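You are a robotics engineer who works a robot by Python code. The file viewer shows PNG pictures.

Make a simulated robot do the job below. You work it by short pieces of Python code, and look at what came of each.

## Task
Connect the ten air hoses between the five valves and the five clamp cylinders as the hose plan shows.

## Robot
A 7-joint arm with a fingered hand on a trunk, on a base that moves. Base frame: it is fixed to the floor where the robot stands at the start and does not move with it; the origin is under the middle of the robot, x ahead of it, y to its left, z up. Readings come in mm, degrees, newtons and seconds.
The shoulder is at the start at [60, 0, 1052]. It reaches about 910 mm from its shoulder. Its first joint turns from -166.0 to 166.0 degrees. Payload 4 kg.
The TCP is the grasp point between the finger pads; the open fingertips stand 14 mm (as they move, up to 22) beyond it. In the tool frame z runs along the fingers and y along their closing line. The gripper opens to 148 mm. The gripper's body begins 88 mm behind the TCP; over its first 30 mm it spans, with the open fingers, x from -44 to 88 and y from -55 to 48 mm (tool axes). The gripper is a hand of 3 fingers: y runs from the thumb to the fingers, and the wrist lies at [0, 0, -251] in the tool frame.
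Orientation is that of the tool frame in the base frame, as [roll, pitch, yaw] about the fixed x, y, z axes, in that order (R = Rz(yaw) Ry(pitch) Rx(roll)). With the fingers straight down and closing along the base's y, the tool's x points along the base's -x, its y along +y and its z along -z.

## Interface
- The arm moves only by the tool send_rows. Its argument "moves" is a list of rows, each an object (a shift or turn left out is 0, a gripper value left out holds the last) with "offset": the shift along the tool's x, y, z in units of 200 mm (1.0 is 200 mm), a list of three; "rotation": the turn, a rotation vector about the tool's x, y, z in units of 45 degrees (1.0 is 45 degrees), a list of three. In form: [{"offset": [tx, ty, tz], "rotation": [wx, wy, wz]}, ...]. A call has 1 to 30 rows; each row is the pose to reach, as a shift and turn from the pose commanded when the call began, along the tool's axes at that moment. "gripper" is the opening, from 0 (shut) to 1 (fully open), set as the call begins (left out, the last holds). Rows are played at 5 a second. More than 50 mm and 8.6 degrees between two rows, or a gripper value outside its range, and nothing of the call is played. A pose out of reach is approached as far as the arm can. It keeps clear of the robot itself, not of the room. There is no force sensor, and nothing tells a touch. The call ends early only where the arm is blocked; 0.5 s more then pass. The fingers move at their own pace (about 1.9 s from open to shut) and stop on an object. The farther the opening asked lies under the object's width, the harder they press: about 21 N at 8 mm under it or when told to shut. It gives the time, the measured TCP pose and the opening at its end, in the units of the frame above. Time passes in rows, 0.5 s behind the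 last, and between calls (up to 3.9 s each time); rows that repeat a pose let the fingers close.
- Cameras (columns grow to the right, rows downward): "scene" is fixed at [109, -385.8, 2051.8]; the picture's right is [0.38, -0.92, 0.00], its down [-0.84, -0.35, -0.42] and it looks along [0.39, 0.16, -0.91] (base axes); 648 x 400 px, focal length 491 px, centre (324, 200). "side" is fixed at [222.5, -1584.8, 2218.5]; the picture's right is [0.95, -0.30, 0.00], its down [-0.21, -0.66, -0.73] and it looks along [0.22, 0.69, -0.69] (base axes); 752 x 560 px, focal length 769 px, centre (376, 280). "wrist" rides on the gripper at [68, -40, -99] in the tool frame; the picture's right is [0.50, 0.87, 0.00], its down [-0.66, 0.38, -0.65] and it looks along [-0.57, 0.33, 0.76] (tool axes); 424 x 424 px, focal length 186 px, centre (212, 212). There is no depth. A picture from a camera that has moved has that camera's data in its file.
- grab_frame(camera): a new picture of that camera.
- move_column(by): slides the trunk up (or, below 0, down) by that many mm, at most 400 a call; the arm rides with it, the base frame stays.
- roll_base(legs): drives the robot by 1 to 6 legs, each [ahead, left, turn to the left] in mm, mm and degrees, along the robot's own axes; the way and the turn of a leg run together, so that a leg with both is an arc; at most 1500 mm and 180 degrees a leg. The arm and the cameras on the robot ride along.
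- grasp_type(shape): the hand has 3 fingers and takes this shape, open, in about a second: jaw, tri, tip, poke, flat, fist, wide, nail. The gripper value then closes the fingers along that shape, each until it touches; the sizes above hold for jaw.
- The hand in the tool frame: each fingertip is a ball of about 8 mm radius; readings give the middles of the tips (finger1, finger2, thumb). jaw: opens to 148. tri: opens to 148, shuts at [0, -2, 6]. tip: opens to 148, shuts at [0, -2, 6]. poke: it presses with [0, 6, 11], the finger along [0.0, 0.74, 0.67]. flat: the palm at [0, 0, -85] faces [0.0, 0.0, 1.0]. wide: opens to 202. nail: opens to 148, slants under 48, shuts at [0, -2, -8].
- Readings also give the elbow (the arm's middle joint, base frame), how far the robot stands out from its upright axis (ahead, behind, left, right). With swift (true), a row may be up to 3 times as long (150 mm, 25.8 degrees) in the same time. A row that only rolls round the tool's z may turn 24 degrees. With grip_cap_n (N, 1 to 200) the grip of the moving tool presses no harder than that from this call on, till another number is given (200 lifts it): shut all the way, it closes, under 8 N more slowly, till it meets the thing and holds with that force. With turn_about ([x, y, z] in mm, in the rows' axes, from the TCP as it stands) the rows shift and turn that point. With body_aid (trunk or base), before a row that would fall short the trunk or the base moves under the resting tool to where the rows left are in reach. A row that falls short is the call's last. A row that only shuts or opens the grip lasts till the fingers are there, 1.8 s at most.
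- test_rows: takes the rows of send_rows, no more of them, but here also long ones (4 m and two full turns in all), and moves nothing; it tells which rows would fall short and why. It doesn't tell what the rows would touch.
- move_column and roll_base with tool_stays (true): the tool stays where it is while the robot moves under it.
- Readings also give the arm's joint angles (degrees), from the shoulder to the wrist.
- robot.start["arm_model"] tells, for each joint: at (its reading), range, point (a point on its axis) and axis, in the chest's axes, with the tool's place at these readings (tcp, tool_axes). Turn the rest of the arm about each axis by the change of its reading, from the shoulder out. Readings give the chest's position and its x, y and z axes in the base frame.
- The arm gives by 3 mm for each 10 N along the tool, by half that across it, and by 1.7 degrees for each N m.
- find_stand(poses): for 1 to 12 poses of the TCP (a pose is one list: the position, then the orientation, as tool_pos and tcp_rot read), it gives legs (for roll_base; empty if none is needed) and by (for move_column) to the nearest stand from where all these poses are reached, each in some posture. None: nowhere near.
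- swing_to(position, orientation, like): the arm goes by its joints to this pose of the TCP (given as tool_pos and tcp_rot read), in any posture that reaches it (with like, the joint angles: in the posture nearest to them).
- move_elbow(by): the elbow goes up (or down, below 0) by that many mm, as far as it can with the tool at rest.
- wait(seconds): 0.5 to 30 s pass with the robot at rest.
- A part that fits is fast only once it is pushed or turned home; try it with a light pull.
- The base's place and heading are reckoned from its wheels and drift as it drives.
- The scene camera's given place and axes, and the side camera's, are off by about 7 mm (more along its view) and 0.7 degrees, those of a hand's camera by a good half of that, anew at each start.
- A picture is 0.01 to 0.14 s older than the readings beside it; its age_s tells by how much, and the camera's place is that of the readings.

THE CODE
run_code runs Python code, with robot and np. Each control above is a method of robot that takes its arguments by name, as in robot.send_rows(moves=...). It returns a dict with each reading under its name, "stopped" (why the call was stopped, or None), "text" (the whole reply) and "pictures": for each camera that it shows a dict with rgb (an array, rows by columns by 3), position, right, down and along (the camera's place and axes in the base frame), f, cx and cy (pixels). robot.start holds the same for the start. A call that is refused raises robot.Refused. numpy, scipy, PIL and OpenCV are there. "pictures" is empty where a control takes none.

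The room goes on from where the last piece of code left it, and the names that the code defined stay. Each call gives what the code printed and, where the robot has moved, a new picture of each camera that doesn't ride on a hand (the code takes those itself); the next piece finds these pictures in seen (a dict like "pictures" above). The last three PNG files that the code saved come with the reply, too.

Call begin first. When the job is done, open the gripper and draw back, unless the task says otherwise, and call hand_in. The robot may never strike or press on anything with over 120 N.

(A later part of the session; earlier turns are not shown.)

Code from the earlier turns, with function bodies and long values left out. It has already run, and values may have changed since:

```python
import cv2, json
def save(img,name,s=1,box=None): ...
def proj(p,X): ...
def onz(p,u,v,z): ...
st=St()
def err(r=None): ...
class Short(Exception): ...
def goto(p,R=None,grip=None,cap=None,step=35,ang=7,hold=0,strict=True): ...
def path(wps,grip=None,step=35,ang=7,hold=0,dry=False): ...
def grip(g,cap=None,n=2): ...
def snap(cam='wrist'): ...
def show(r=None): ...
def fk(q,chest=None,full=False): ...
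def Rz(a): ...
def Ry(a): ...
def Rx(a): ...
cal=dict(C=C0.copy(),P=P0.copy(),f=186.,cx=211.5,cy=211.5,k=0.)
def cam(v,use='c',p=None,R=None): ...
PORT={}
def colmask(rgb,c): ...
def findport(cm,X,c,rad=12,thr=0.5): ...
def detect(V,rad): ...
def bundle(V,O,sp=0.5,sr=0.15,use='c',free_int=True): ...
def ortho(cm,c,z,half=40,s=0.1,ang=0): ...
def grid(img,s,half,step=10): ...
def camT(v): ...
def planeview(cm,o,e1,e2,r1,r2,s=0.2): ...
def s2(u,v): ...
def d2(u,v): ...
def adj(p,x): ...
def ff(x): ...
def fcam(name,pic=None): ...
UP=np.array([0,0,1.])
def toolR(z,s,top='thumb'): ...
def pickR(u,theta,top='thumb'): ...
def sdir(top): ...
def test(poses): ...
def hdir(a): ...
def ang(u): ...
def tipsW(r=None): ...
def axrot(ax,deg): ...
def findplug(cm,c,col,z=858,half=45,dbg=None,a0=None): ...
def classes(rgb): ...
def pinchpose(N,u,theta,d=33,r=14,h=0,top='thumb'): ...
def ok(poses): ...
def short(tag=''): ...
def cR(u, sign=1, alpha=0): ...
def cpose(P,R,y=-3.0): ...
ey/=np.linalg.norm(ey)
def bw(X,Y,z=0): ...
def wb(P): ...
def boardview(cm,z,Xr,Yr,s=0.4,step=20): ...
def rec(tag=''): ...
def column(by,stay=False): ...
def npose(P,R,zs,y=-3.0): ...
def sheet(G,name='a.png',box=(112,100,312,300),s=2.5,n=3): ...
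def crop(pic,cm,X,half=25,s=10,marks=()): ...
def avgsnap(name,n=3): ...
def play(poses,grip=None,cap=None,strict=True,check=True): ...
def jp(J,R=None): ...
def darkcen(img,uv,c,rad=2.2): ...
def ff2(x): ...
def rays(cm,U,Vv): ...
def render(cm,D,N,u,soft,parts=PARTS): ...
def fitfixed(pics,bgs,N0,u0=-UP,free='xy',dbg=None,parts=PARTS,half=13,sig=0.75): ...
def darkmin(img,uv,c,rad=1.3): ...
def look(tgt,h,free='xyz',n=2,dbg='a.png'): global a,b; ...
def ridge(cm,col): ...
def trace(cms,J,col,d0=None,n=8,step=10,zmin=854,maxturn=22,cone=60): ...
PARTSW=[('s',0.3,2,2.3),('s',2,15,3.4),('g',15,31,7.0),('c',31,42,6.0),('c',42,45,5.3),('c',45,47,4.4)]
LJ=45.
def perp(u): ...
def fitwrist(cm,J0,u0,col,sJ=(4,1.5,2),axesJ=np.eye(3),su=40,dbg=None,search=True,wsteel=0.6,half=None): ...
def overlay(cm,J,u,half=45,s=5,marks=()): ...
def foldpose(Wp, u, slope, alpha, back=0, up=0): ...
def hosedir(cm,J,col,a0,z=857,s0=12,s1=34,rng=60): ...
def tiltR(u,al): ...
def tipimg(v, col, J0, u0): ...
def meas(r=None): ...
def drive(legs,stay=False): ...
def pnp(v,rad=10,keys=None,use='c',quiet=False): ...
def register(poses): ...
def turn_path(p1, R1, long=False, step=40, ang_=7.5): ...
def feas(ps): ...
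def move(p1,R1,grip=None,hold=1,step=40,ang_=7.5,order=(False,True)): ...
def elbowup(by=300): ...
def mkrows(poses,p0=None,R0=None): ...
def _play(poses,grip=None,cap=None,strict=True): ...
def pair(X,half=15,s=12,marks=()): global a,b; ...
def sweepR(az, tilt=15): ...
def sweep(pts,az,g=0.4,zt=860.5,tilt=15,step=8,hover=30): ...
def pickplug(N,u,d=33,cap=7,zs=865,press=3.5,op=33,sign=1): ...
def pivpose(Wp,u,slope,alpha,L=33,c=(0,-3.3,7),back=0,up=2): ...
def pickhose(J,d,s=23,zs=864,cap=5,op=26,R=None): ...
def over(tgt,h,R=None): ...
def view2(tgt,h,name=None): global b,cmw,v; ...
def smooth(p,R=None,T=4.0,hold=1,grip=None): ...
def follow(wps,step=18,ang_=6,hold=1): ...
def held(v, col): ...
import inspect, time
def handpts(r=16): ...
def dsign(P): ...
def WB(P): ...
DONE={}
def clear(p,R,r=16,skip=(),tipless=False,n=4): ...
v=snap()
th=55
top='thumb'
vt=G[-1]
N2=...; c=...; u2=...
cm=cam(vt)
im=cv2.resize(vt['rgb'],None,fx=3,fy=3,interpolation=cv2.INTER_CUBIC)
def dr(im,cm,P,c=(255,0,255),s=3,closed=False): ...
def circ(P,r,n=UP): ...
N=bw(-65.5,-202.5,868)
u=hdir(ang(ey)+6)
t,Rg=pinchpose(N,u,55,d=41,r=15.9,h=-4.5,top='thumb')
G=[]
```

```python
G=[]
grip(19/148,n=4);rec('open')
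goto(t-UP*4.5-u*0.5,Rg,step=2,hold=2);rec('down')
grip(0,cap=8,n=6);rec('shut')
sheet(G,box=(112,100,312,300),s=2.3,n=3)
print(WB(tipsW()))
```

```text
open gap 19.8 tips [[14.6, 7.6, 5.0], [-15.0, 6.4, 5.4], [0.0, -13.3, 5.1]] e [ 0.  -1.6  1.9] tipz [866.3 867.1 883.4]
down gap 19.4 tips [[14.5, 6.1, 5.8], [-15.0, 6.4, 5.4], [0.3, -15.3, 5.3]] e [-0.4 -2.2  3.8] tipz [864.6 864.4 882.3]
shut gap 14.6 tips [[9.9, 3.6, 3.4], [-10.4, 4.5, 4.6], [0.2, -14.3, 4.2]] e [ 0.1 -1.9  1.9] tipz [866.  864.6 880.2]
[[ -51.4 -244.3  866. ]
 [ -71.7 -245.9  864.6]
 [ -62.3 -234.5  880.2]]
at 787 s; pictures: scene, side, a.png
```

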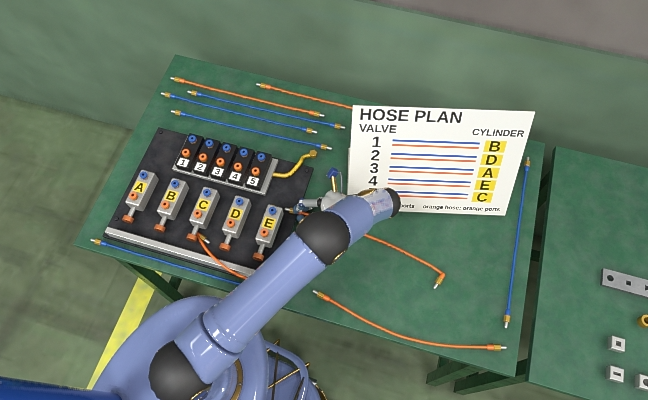

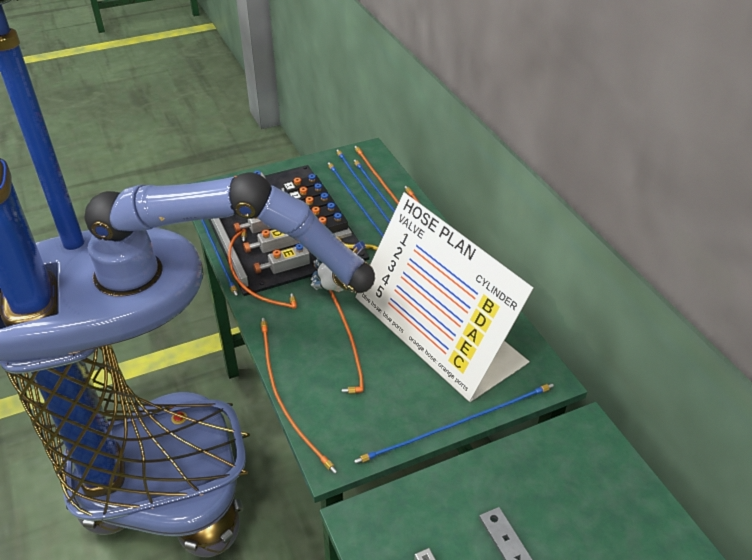

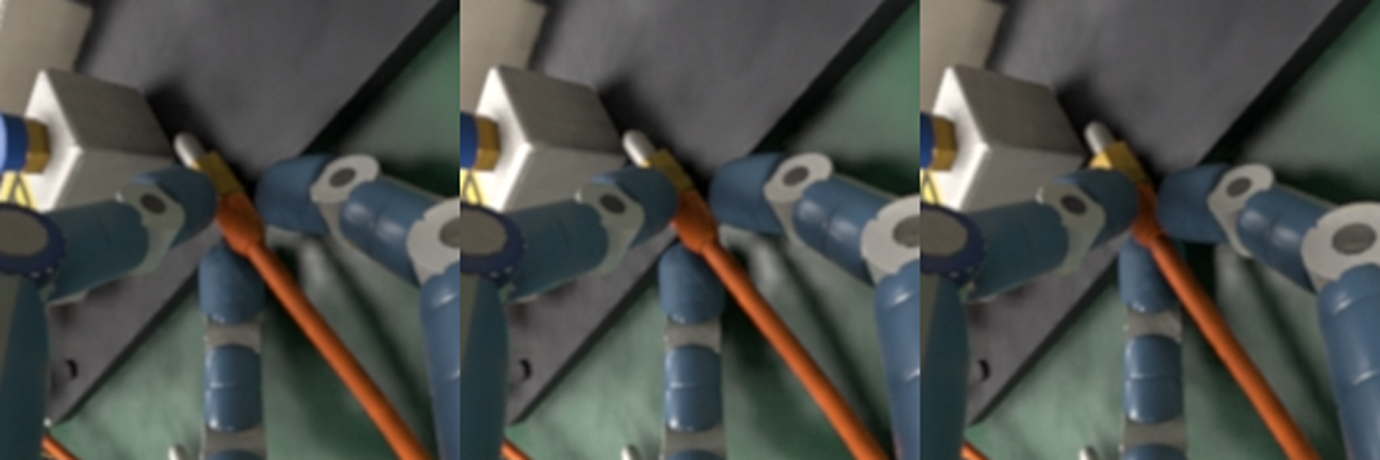

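```python
G=[]
goto(st.p+UP*8-u*2,Rg,step=2,hold=1);rec('8')
goto(st.p+UP*25,Rg,step=5,hold=1);rec('33')
goto(st.p+UP*40,Rg,step=8,hold=5);rec('73')
sheet(G,box=(132,110,292,270),s=2.8,n=3)
```

```text
8 gap 14.1 tips [[9.5, 3.5, 5.1], [-10.4, 4.5, 4.6], [0.2, -14.3, 4.2]] e [ 0.4 -1.  -1.3] tipz [869.9 869.4 885. ]
33 gap 14.1 tips [[9.5, 3.5, 5.1], [-10.4, 4.5, 4.6], [0.2, -14.3, 4.2]] e [ 0.1  0.1 -0.3] tipz [895.9 895.4 911. ]
73 gap 14.1 tips [[9.5, 3.5, 5.1], [-10.4, 4.5, 4.6], [0.2, -14.3, 4.2]] e [ 0.3 -0.3 -1.4] tipz [934.8 934.3 949.9]
at 792 s; pictures: scene, side, a.png
```

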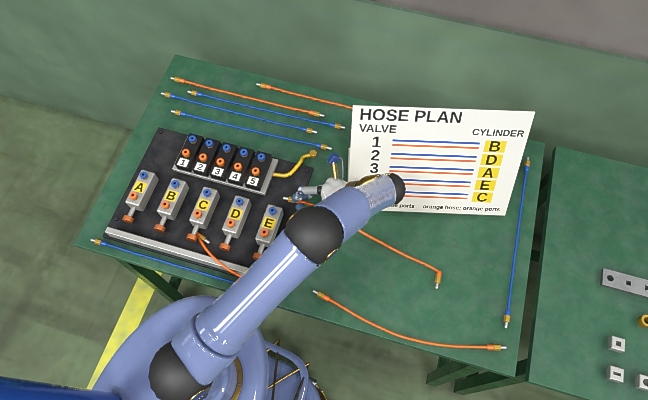

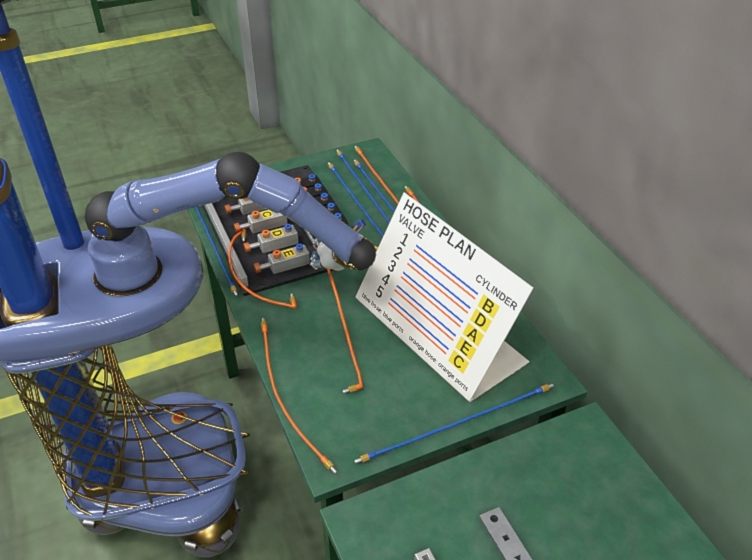

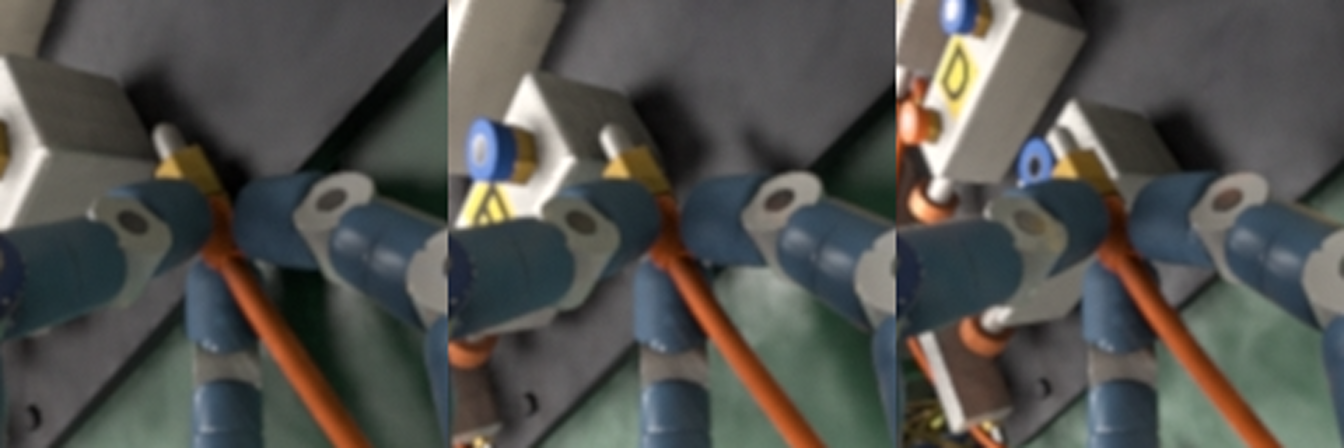

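```python
uT=Rg.T@u;cT=np.array([0,-0.5,4.5]);tipT=cT+uT*38
print(uT,tipT)
def nosedown(uT,az):
    # orientation with plug axis uT (tool) pointing down, and the wrist leaning towards azimuth az
    w=np.array([0,0,-1.]);w=w-uT*(w@uT)
    if np.linalg.norm(w)<0.1: w=np.array([0,-1.,0]);w=w-uT*(w@uT)
    w/=np.linalg.norm(w);A=np.array([uT,w,np.cross(uT,w)]).T;h=hdir(az);B=np.array([-UP,h,np.cross(-UP,h)]).T
    return B@A.T
Ri=nosedown(uT,ang(ey))
pi=PORT['Eo']+UP*25-Ri@tipT
print(clear(pi,Ri,12),clear(pi-UP*40,Ri,12))
G=[]
goto(st.p+UP*30,Rg)
smooth(pi+UP*10,Ri,T=4);goto(pi,Ri,hold=2);rec('over');print(G[-1]['q'])
sheet(G,box=(132,110,292,270),s=4,n=3)
sc=snap('scene');sd=snap('side')
ims=[]
for nm,pic in(('scene',sc),('side',sd)):
    cmf=fcam(nm,pic);c=proj(cmf,PORT['Eo']+UP*30).astype(int);ims.append(cv2.resize(pic['rgb'][c[1]-30:c[1]+30,c[0]-30:c[0]+30],None,fx=8,fy=8,interpolation=cv2.INTER_CUBIC))
save(np.hstack(ims),'b.png')
```

```text
[ 0.  -0.6  0.8] [  0.  -22.3  35.6]
[('pEo', 46.3), ('pDo', 59.9), ('cylE', 60.6), ('pEb', 68.2)] [('pEo', 6.3), ('cylE', 20.6), ('pDo', 21.9), ('cylD', 32.7)]
over gap 13.9 tips [[9.2, 3.8, 5.3], [-10.4, 4.5, 4.6], [-0.7, -12.6, 4.5]] e [ 0.2  0.9 -0.2] tipz [981.  982.  972.3]
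[-49.1, 29.1, -23.4, 119.1, -28.1, 50.5, 131.5]
at 798 s; pictures: scene, side, a.png, b.png
```

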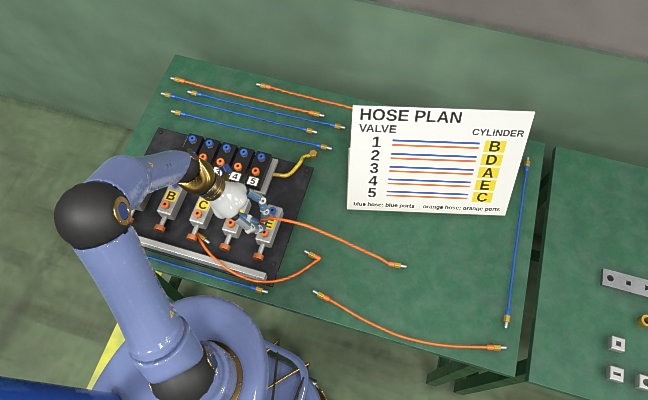

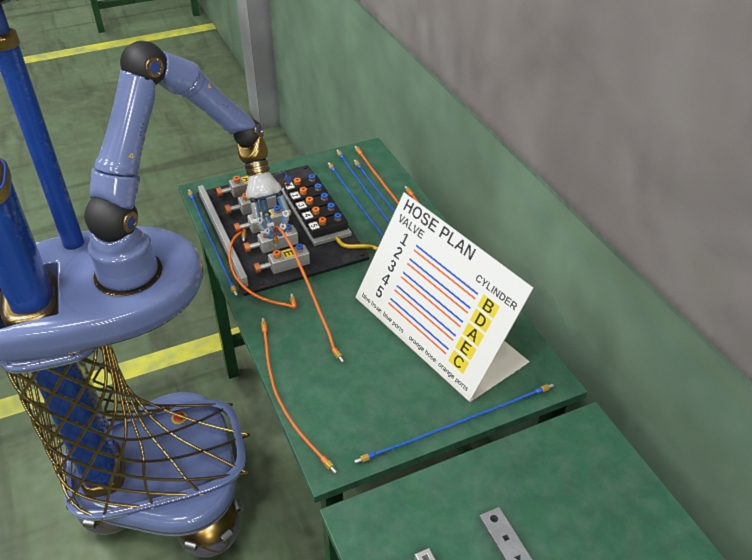

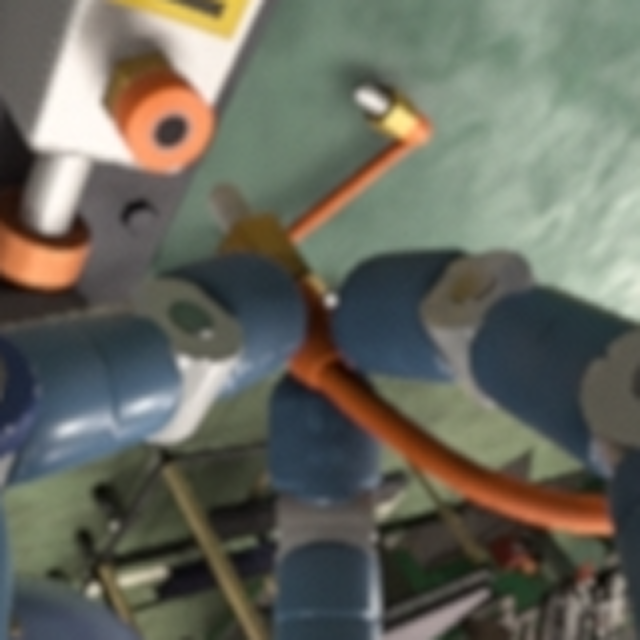

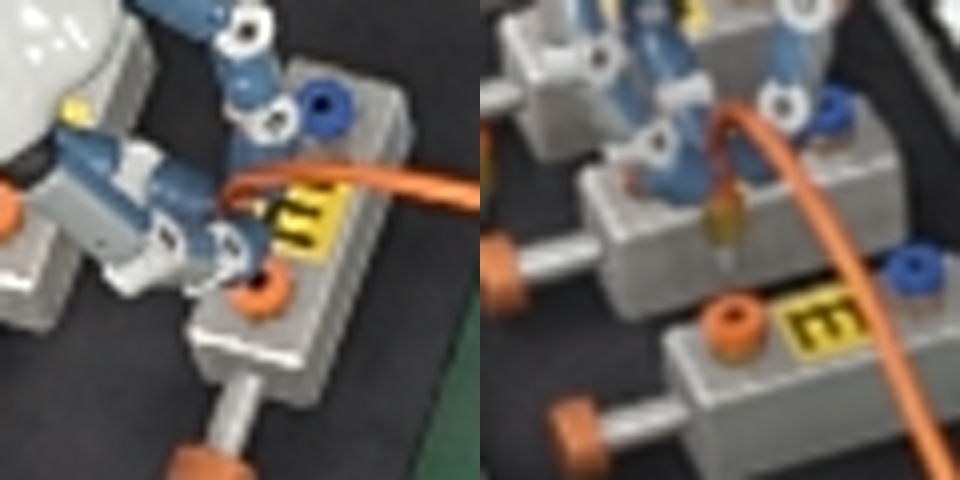

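```python
print(PARTSW,LJ)
v=G[-1];save(v['rgb'],'a.png',10,box=(170,145,240,220))
a=v['rgb'];
for (x,y) in((189,162),(195,169),(205,178),(211,190),(211,202),(225,215),(195,190),(225,187),(213,220),(215,165)): print((x,y),a[y,x])
```

```text
[('s', 0.3, 2, 2.3), ('s', 2, 15, 3.4), ('g', 15, 31, 7.0), ('c', 31, 42, 6.0), ('c', 42, 45, 5.3), ('c', 45, 47, 4.4)] 45.0
(189, 162) [97 89 77]
(195, 169) [92 68 23]
(205, 178) [51 42 27]
(211, 190) [42 16  5]
(211, 202) [149  72  32]
(225, 215) [141  65  26]
(195, 190) [58 74 88]
(225, 187) [43 59 71]
(213, 220) [38 49 62]
(215, 165) [115 124 105]
at 798 s; pictures: a.png
```

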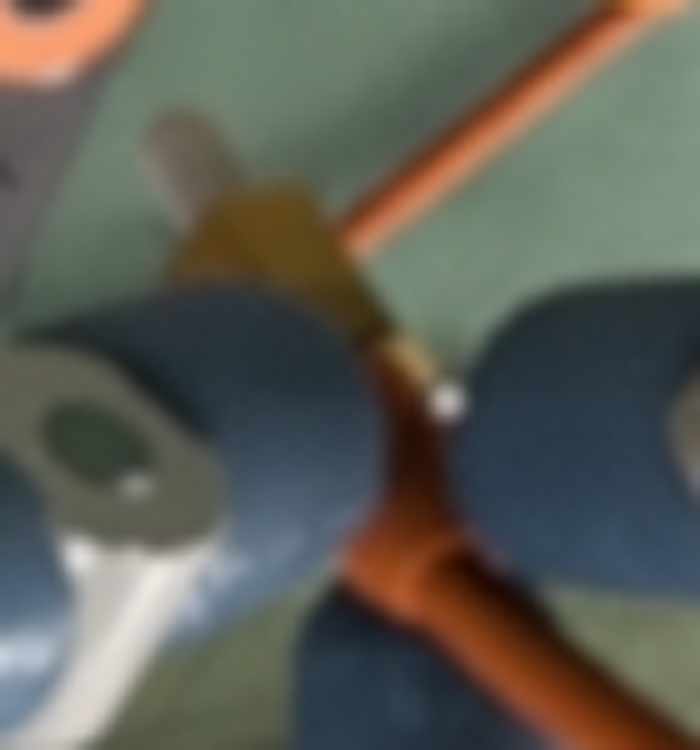

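```python
cT_=camT(v)
def onx(cm,uv,x=0.):
    d=rays(cm,np.array(float(uv[0])),np.array(float(uv[1])));return cm['position']+d*(x-cm['position'][0])/d[0]
for x in(-1.5,-0.5,0.5):
    A=onx(cT_,(188.2,159.5),x);Bq=onx(cT_,(213.5,201),x);print(x,A,Bq,np.linalg.norm(A-Bq),(A-Bq)/np.linalg.norm(A-Bq))
A=onx(cT_,(188.2,159.5),-0.5);Bq=onx(cT_,(213.5,201),-0.5);uT=(A-Bq)/np.linalg.norm(A-Bq);tipT=A+uT*3.5
print(np.degrees(np.arccos(uT[2])),tipT)
o=pnp(v,rad=8);print(findport(cam(v),PORT['Eo'],'o',8)[2]-PORT['Eo'])
cmf=fcam('side',sd);p,R=meas();N_=p+R@tipT;u_=R@uT
save(np.hstack([overlay(cT_,tipT-uT*45,uT,half=40,s=6),overlay(cmf,N_-u_*45,u_,half=20,s=12)]),'a.png')
print(N_-PORT['Eo'],u_)
```

```text
-1.5 [ -1.5 -22.1  43.4] [-1.5  0.7  4.1] 45.4823242264365 [ 0.  -0.5  0.9]
-0.5 [ -0.5 -22.3  41.3] [-0.5  0.1  2.6] 44.79465132913432 [ 0.  -0.5  0.9]
0.5 [  0.5 -22.6  39.2] [ 0.5 -0.5  1. ] 44.106978431832125 [ 0.  -0.5  0.9]
30.074410543510602 [ -0.5 -24.1  44.3]
pnp n 3 d [-0.15, 0.24, 0.33, -0.02, 0.02, 0.09] rms 0.012
[0.3 0.1 0. ]
[ 0.  -2.6 16.6] [ 0.  -0.1 -1. ]
at 798 s; pictures: a.png
```

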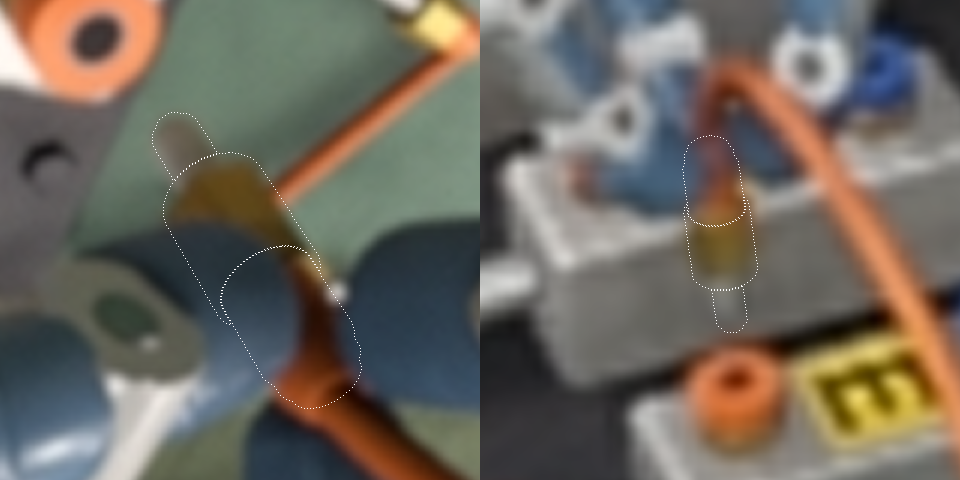

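```python
A=onx(cT_,(188.2,159.5),0.5);Bq=onx(cT_,(213.5,201),0);uT=(A-Bq)/np.linalg.norm(A-Bq);tipT=A+uT*3.5
Ri=nosedown(uT,ang(ey));P0=PORT['Eo']+np.array([0.3,0.1,0])
G=[]
goto(P0+UP*12-Ri@tipT,Ri,step=4,hold=1);goto(P0+UP*3-Ri@tipT,Ri,step=3,hold=2);rec('3')
v=G[-1];f=findport(cam(v),PORT['Eo'],'o',8);print(None if f is None else f[2]-PORT['Eo'])
sd=snap('side');cmf=fcam('side',sd);p,R=meas();N_=p+R@tipT;u_=R@uT
save(np.hstack([overlay(camT(v),tipT-uT*45,uT,half=40,s=6),overlay(cmf,N_-u_*45,u_,half=20,s=12)]),'a.png')
save(v['rgb'],'b.png',8,box=(155,125,245,215))
```

```text
3 gap 13.9 tips [[9.2, 3.8, 5.3], [-10.4, 4.5, 4.6], [-0.7, -12.6, 4.5]] e [-0.5  0.8 -0.4] tipz [965.1 966.3 957.5]
[0.7 0.  0. ]
at 800 s; pictures: scene, side, a.png, b.png
```

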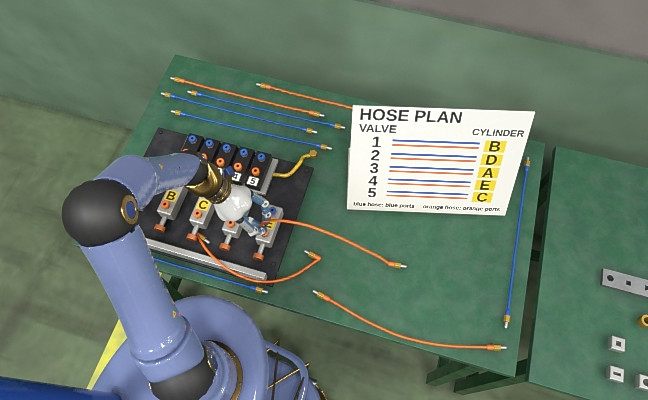

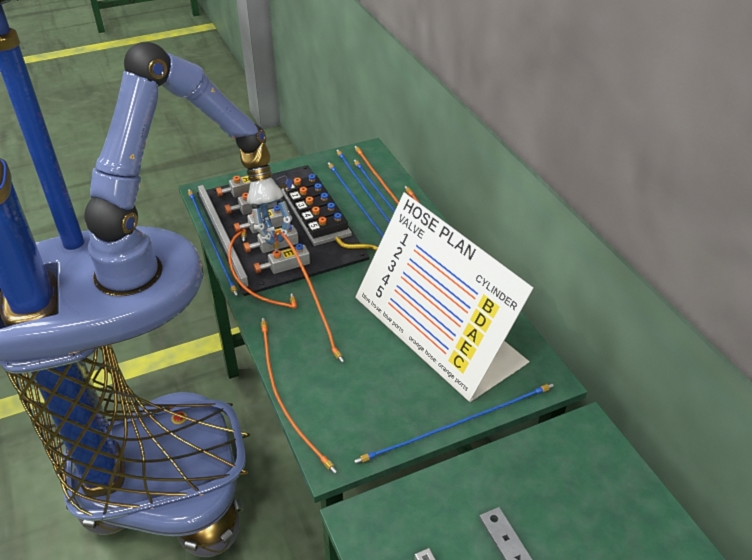

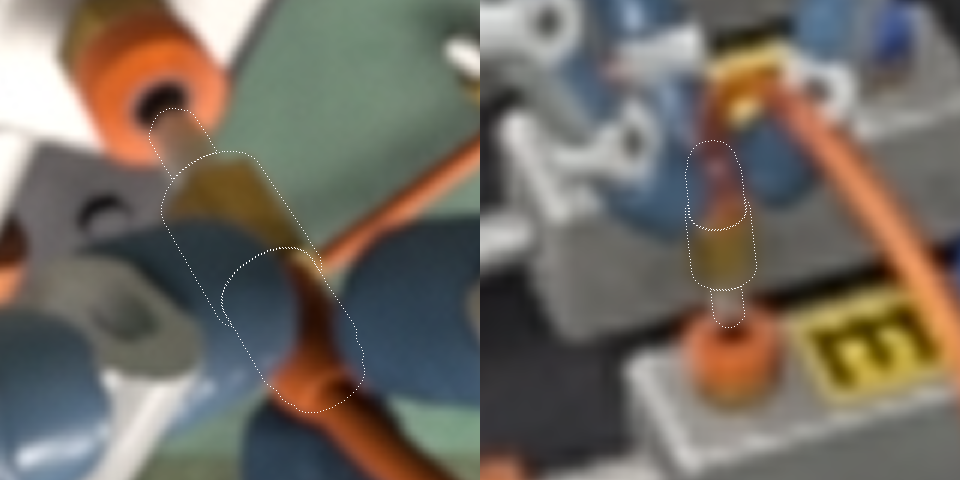

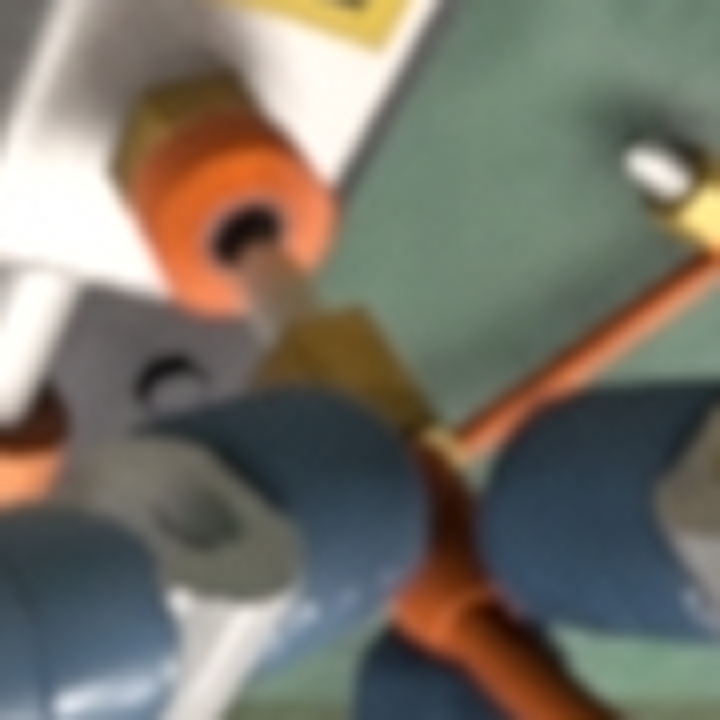

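```python
P0=PORT['Eo']+np.array([1.0,0,0]);G=[]
for h in(0,-3,-6,-9):
    goto(P0+UP*h-Ri@tipT,Ri,step=1.5,hold=1);rec(str(h))
sheet(G,box=(160,130,240,210),s=4,n=4)
```

```text
0 gap 13.9 tips [[9.2, 3.8, 5.3], [-10.4, 4.5, 4.6], [-0.7, -12.6, 4.5]] e [ 0.3  0.3 -1.1] tipz [961.4 962.6 953.8]
-3 gap 13.9 tips [[9.2, 3.8, 5.3], [-10.4, 4.5, 4.6], [-0.7, -12.6, 4.5]] e [-0.3  1.8 -0.4] tipz [959.1 960.3 951.5]
-6 gap 14.0 tips [[9.2, 3.8, 5.3], [-9.0, 4.7, 4.7], [-0.7, -12.6, 4.5]] e [-0.4  0.1  0.5] tipz [957.  958.2 949.4]
-9 gap 13.9 tips [[9.2, 4.8, 5.8], [-9.0, 4.7, 4.7], [-0.7, -12.6, 4.5]] e [-0.2  0.2  0.7] tipz [954.3 955.4 946.6]
at 803 s; pictures: scene, side, a.png
```

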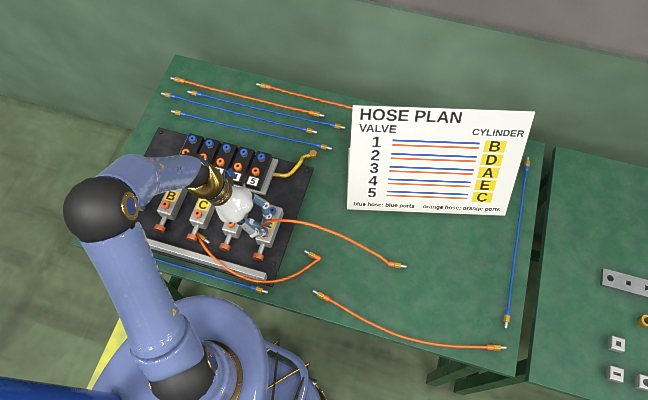

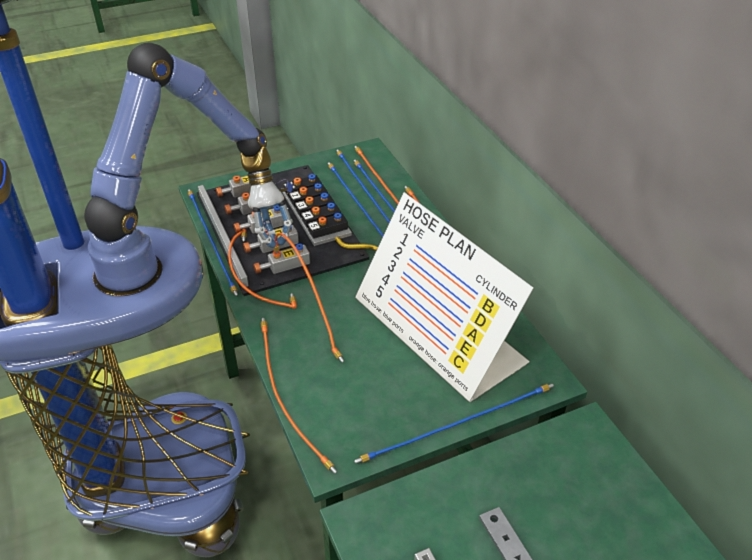

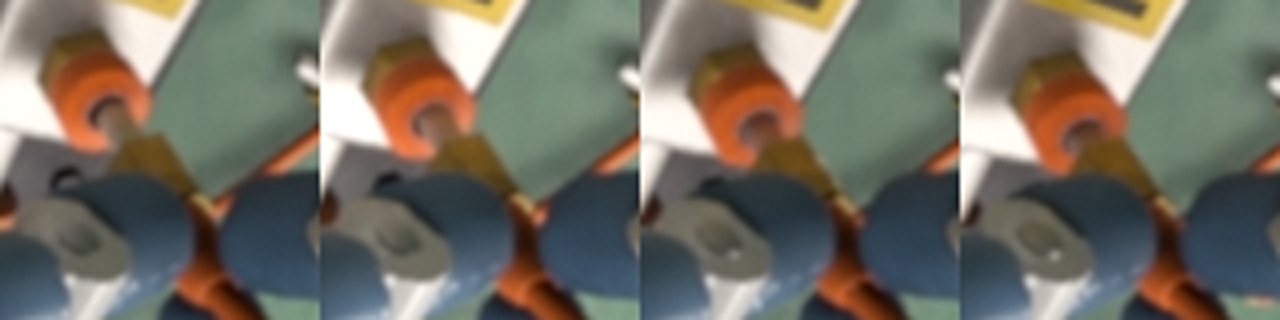

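```python
G=[]
for h in(-12,-15,-18,-20):
    goto(P0+UP*h-Ri@tipT,Ri,step=1.5,hold=1);rec(str(h))
sheet(G,box=(160,130,240,210),s=4,n=4)
```

```text
-12 gap 13.9 tips [[9.2, 4.8, 5.8], [-9.0, 4.7, 4.7], [-0.7, -12.6, 4.5]] e [-1.4  0.4  1.5] tipz [952.  953.2 944.4]
-15 gap 14.0 tips [[9.2, 4.8, 5.8], [-8.4, 5.8, 4.9], [-0.7, -12.6, 4.5]] e [-0.4  1.2  2.8] tipz [950.3 951.9 942.7]
-18 gap 14.2 tips [[9.9, 6.2, 5.2], [-8.4, 6.8, 4.5], [-0.4, -11.9, 3.6]] e [-0.1  0.3  3.9] tipz [949.7 950.8 941.9]
-20 gap 14.5 tips [[9.9, 6.2, 5.2], [-8.4, 6.8, 4.5], [-0.4, -11.9, 3.6]] e [0.  1.3 3.6] tipz [947.4 948.5 939.6]
at 806 s; pictures: scene, side, a.png
```

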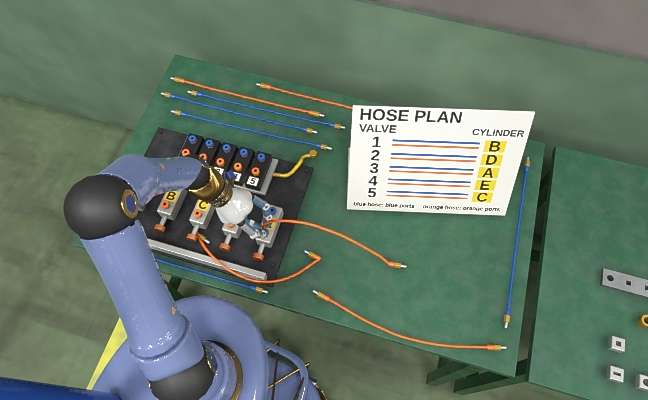

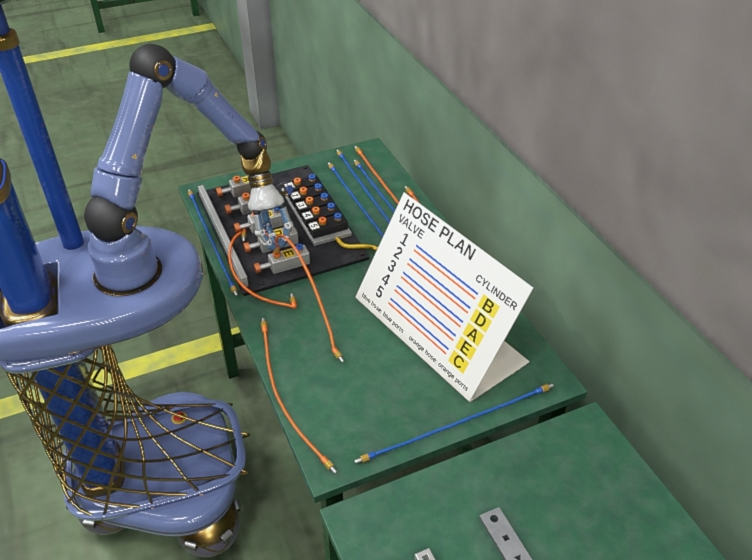

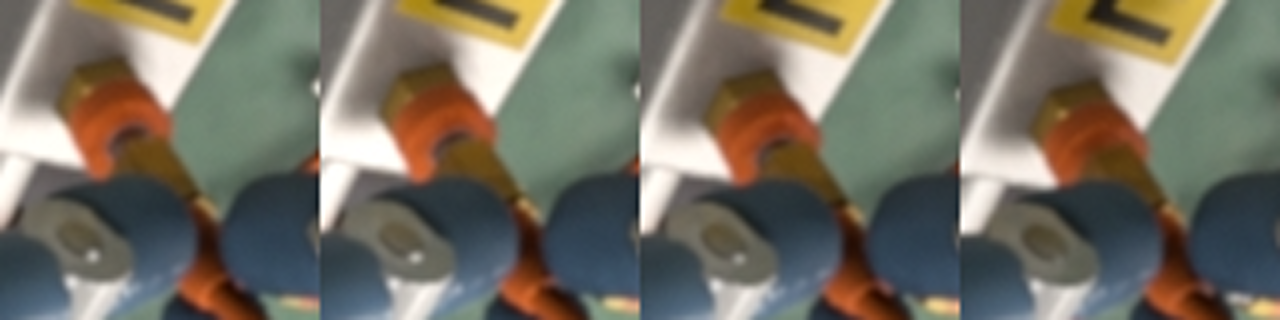

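```python
G=[]
for h in(-22,-15,-12,-9):
    goto(P0+UP*h-Ri@tipT,Ri,step=1.5,hold=1);rec(str(h))
sheet(G,box=(160,130,240,210),s=4,n=4)
```

```text
-22 gap 14.5 tips [[9.9, 6.2, 5.2], [-8.4, 6.8, 4.5], [-0.4, -11.9, 3.6]] e [-0.3 -0.1  3. ] tipz [944.8 945.9 937. ]
-15 gap 13.7 tips [[9.0, 4.7, 5.3], [-8.5, 5.4, 5.2], [0.0, -13.4, 3.7]] e [ 0.5  0.5 -0.9] tipz [947.  947.7 939.3]
-12 gap 13.1 tips [[9.0, 4.7, 5.3], [-8.8, 4.1, 5.0], [-0.1, -14.5, 3.7]] e [ 0.4  0.9 -2.4] tipz [948.5 948.7 940.2]
-9 gap 12.0 tips [[8.9, 2.8, 5.1], [-9.9, 3.1, 5.6], [-0.6, -14.8, 5.4]] e [ 0.7 -0.1 -1. ] tipz [952.1 952.1 943. ]
at 810 s; pictures: scene, side, a.png
```

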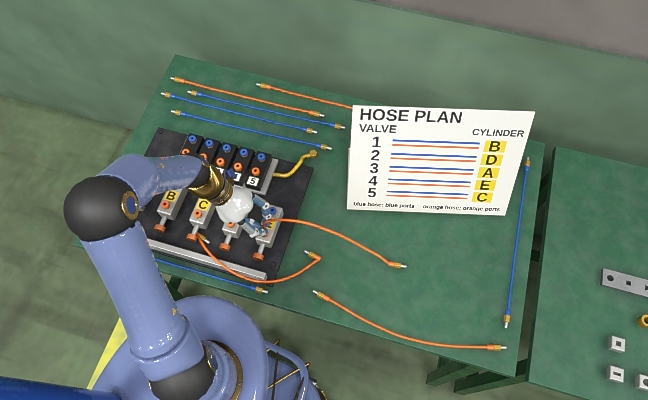

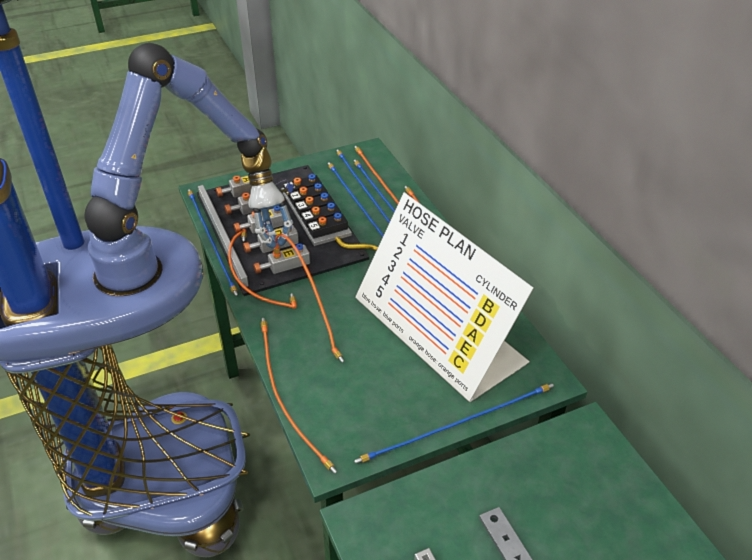

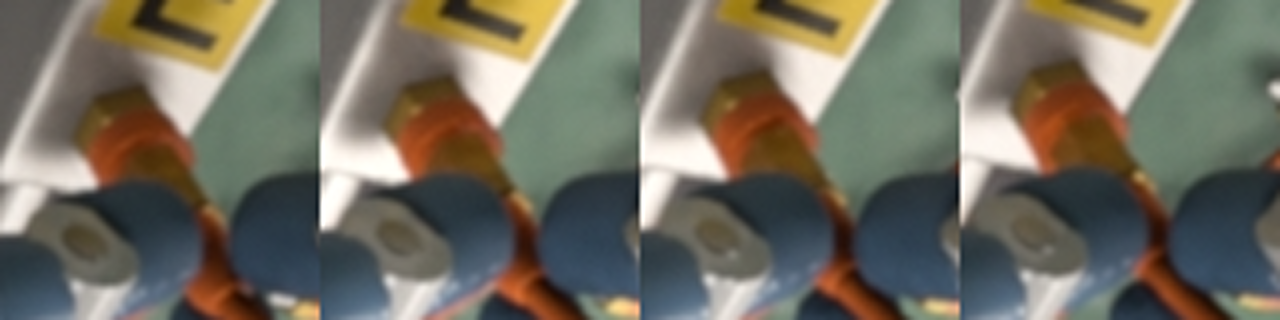

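```python
G=[]
grip(0.2,n=4)
goto(st.p-Ri[:,2]*15+ey*10,Ri,step=6,hold=1);rec('a')
goto(st.p+ey*40+UP*5,Ri,step=10,hold=2);rec('b')
goto(st.p+ey*20+UP*80,Ri,step=20,hold=2);rec('c')
DONE['Eo']=1
sheet(G,box=(112,80,312,280),s=2.3,n=3)
sd=snap('side');save(sd['rgb'],'b.png',3,box=(190,150,520,450))
```

```text
a gap 29.9 tips [[19.5, 11.1, 5.4], [-19.8, 10.5, 6.5], [-0.2, -23.1, 5.4]] e [ 0.6  0.4 -0. ] tipz [969.8 969.1 952.5]
b gap 29.9 tips [[19.5, 11.1, 5.4], [-19.8, 10.5, 6.5], [-0.2, -23.1, 5.4]] e [0.1 0.4 0.7] tipz [975.5 974.8 958.2]
c gap 29.9 tips [[19.5, 11.1, 5.4], [-19.8, 10.5, 6.5], [-0.2, -23.1, 5.4]] e [-1.6 -0.8  1.3] tipz [1056.1 1055.3 1038.8]
at 816 s; pictures: scene, side, a.png, b.png
```

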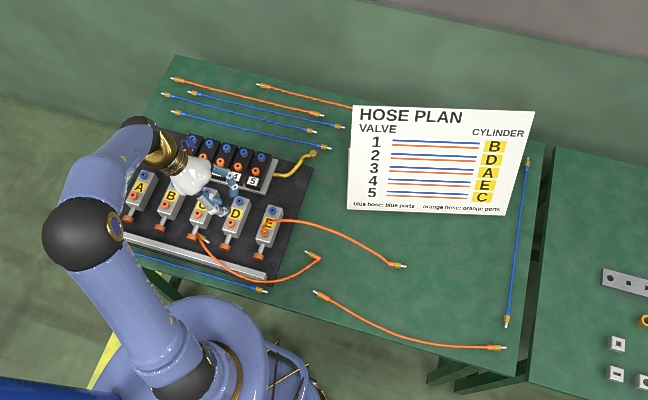

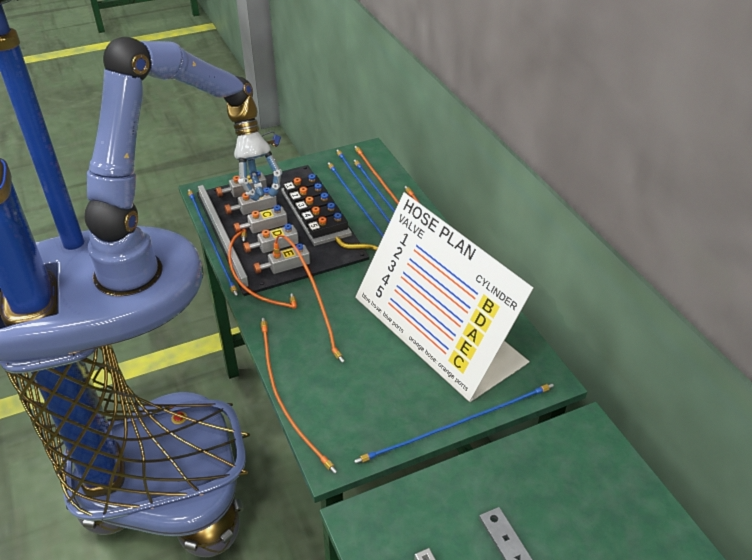

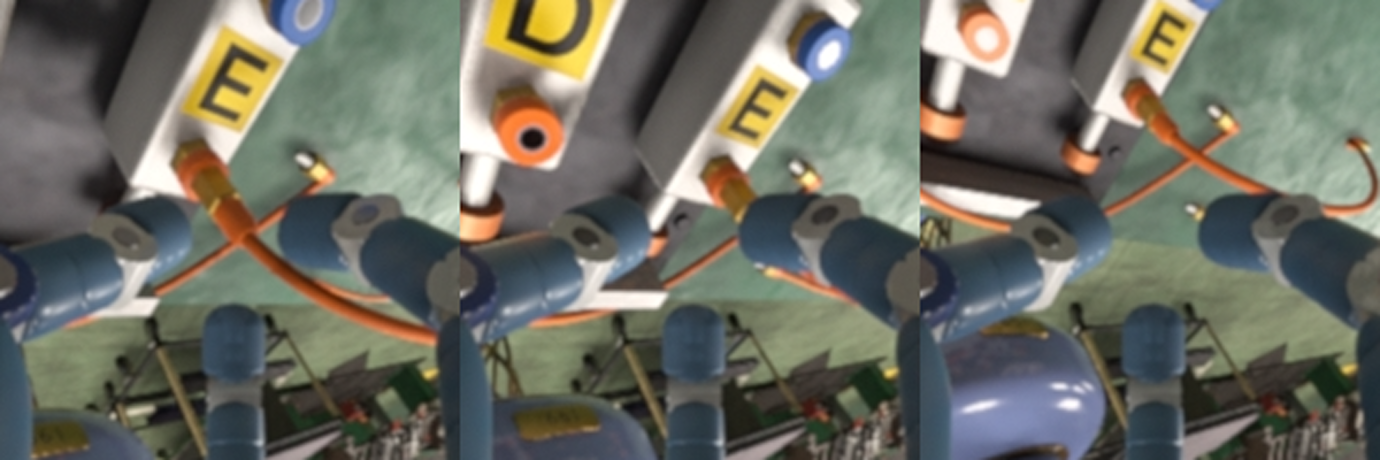

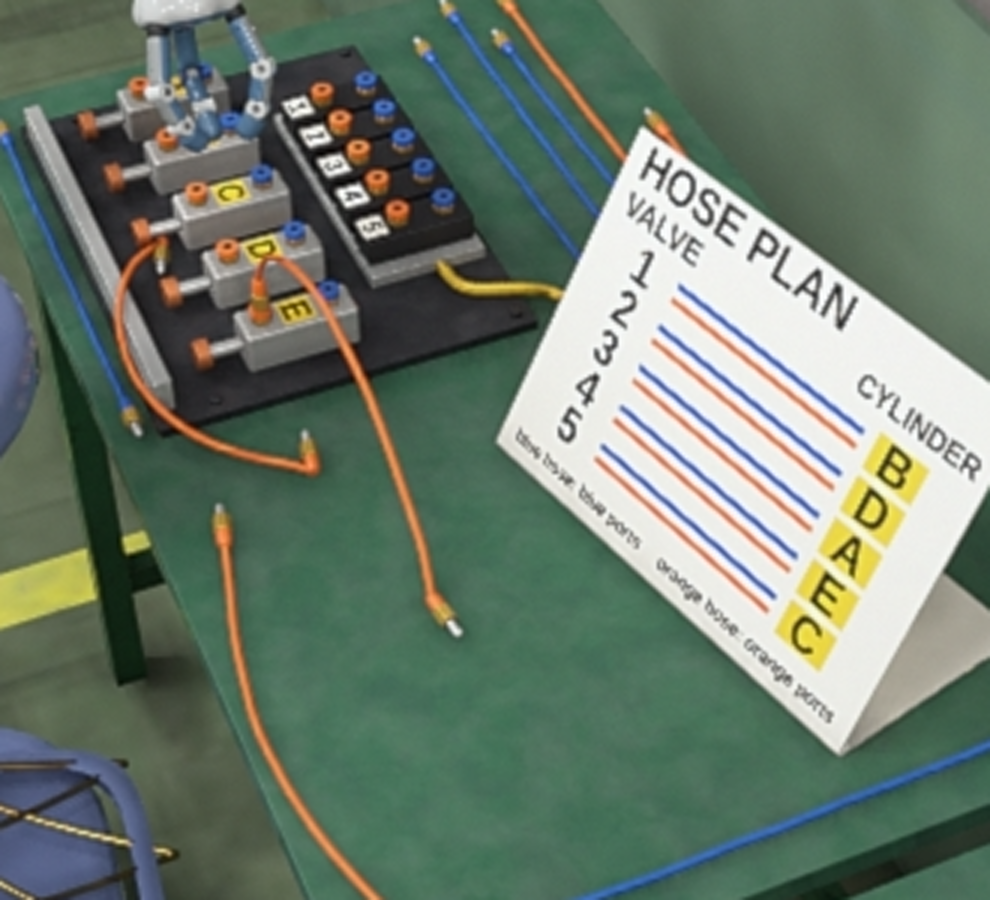

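```python
print({k:st.last[k] for k in st.last if k not in('pictures','text')})
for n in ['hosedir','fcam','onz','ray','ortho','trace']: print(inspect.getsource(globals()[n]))
sc=snap('scene');cs=fcam('scene',sc);print(onz(cs,(398,265),858))
```

```text
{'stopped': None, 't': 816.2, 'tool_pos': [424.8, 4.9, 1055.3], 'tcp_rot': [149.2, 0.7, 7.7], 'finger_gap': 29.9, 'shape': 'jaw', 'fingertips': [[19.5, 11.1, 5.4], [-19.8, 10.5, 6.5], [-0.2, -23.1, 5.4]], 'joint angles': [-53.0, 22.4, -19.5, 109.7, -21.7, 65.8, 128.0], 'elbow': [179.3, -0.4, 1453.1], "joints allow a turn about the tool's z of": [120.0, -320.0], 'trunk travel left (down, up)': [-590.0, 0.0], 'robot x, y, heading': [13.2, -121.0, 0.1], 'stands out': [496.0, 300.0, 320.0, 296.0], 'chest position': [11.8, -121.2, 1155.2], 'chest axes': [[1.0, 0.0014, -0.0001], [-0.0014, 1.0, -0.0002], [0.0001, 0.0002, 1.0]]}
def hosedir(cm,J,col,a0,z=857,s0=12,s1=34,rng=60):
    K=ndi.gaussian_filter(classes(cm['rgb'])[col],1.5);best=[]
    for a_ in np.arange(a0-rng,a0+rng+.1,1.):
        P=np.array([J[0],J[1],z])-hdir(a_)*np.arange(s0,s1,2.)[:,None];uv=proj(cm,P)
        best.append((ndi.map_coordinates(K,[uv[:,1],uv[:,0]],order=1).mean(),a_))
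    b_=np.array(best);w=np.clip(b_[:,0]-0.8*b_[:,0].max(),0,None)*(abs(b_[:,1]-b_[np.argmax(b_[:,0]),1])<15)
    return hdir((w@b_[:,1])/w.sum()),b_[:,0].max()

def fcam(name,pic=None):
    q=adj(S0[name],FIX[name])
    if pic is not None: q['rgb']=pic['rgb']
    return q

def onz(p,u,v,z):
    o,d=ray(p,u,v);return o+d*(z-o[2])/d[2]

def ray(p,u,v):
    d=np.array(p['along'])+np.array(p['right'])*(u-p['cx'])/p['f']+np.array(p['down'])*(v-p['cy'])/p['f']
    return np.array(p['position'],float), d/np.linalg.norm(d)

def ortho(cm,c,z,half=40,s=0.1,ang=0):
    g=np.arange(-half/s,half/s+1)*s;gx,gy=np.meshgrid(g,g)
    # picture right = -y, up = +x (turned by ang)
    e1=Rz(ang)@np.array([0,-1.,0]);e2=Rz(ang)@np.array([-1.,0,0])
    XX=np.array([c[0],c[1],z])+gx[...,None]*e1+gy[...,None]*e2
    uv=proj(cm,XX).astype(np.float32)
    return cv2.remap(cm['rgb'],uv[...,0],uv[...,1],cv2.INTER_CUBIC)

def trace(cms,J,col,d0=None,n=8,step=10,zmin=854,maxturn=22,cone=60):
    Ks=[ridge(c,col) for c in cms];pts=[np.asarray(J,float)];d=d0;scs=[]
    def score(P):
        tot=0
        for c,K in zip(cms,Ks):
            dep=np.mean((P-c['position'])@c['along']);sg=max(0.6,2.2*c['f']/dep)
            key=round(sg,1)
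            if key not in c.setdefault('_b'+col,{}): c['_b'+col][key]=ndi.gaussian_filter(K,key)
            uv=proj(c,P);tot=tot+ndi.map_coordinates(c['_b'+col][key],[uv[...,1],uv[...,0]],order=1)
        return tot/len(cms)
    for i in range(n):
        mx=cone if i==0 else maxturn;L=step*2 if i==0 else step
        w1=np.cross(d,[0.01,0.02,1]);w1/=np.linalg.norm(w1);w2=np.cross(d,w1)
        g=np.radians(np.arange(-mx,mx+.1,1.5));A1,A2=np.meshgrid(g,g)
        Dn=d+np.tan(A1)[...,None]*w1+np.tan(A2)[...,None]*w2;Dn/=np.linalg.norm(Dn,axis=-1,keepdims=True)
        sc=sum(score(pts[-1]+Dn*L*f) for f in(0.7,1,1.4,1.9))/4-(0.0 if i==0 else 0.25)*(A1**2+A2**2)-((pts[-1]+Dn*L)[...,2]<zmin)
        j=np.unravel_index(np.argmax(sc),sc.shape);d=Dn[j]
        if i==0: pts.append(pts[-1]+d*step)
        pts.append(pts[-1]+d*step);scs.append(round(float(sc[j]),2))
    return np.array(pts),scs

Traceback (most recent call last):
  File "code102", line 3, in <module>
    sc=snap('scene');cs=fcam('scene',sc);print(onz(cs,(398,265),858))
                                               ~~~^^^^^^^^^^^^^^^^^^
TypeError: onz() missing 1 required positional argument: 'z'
at 816 s; pictures: none, as the robot has not moved
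```

```python
H=onz(cs,398,265,858);print(H,wb(H))
def lookplug(H,col,az,z=858,h=60,dbg='a.png',a0=None):
    R=cR(hdir(az),1);p=np.array([H[0],H[1],z+h])-R@np.array([30,-18,0.])
    move(p,R,grip=0.3,hold=2);v=snap();cm=cam(v)
    N,u,c=findplug(cm,np.array([H[0],H[1],z]),col,z=z,half=45,dbg=dbg,a0=a0)
    J=N-u*46.5;d,sc=hosedir(cm,J,col,ang(u),rng=100)
    print('N',N,'u',round(ang(u),1),'cost',round(c),'hose',round(ang(d),1),round(sc,2));return N,u,J,d,v
goto(st.p+UP*20)
move(np.array([440,-250,1080.]),cR(hdir(-150),1))
print(st.last['joint angles'])
N,u,J,d,v=lookplug(H,'o',-125)
print(st.last['joint angles']);save(v['rgb'],'b.png',2)
```

```text
[ 504.6 -411.5  858. ] [-126.4 -523.5  858. ]
[-44.0, 53.1, -95.6, 112.7, 53.8, 80.8, 172.4]
N [ 511.5 -432.4  858. ] u -77.7 cost 82 hose -91.4 0.99
[-11.2, 66.0, -67.1, 94.2, 65.7, 67.4, 141.7]
at 825 s; pictures: scene, side, a.png, b.png
```

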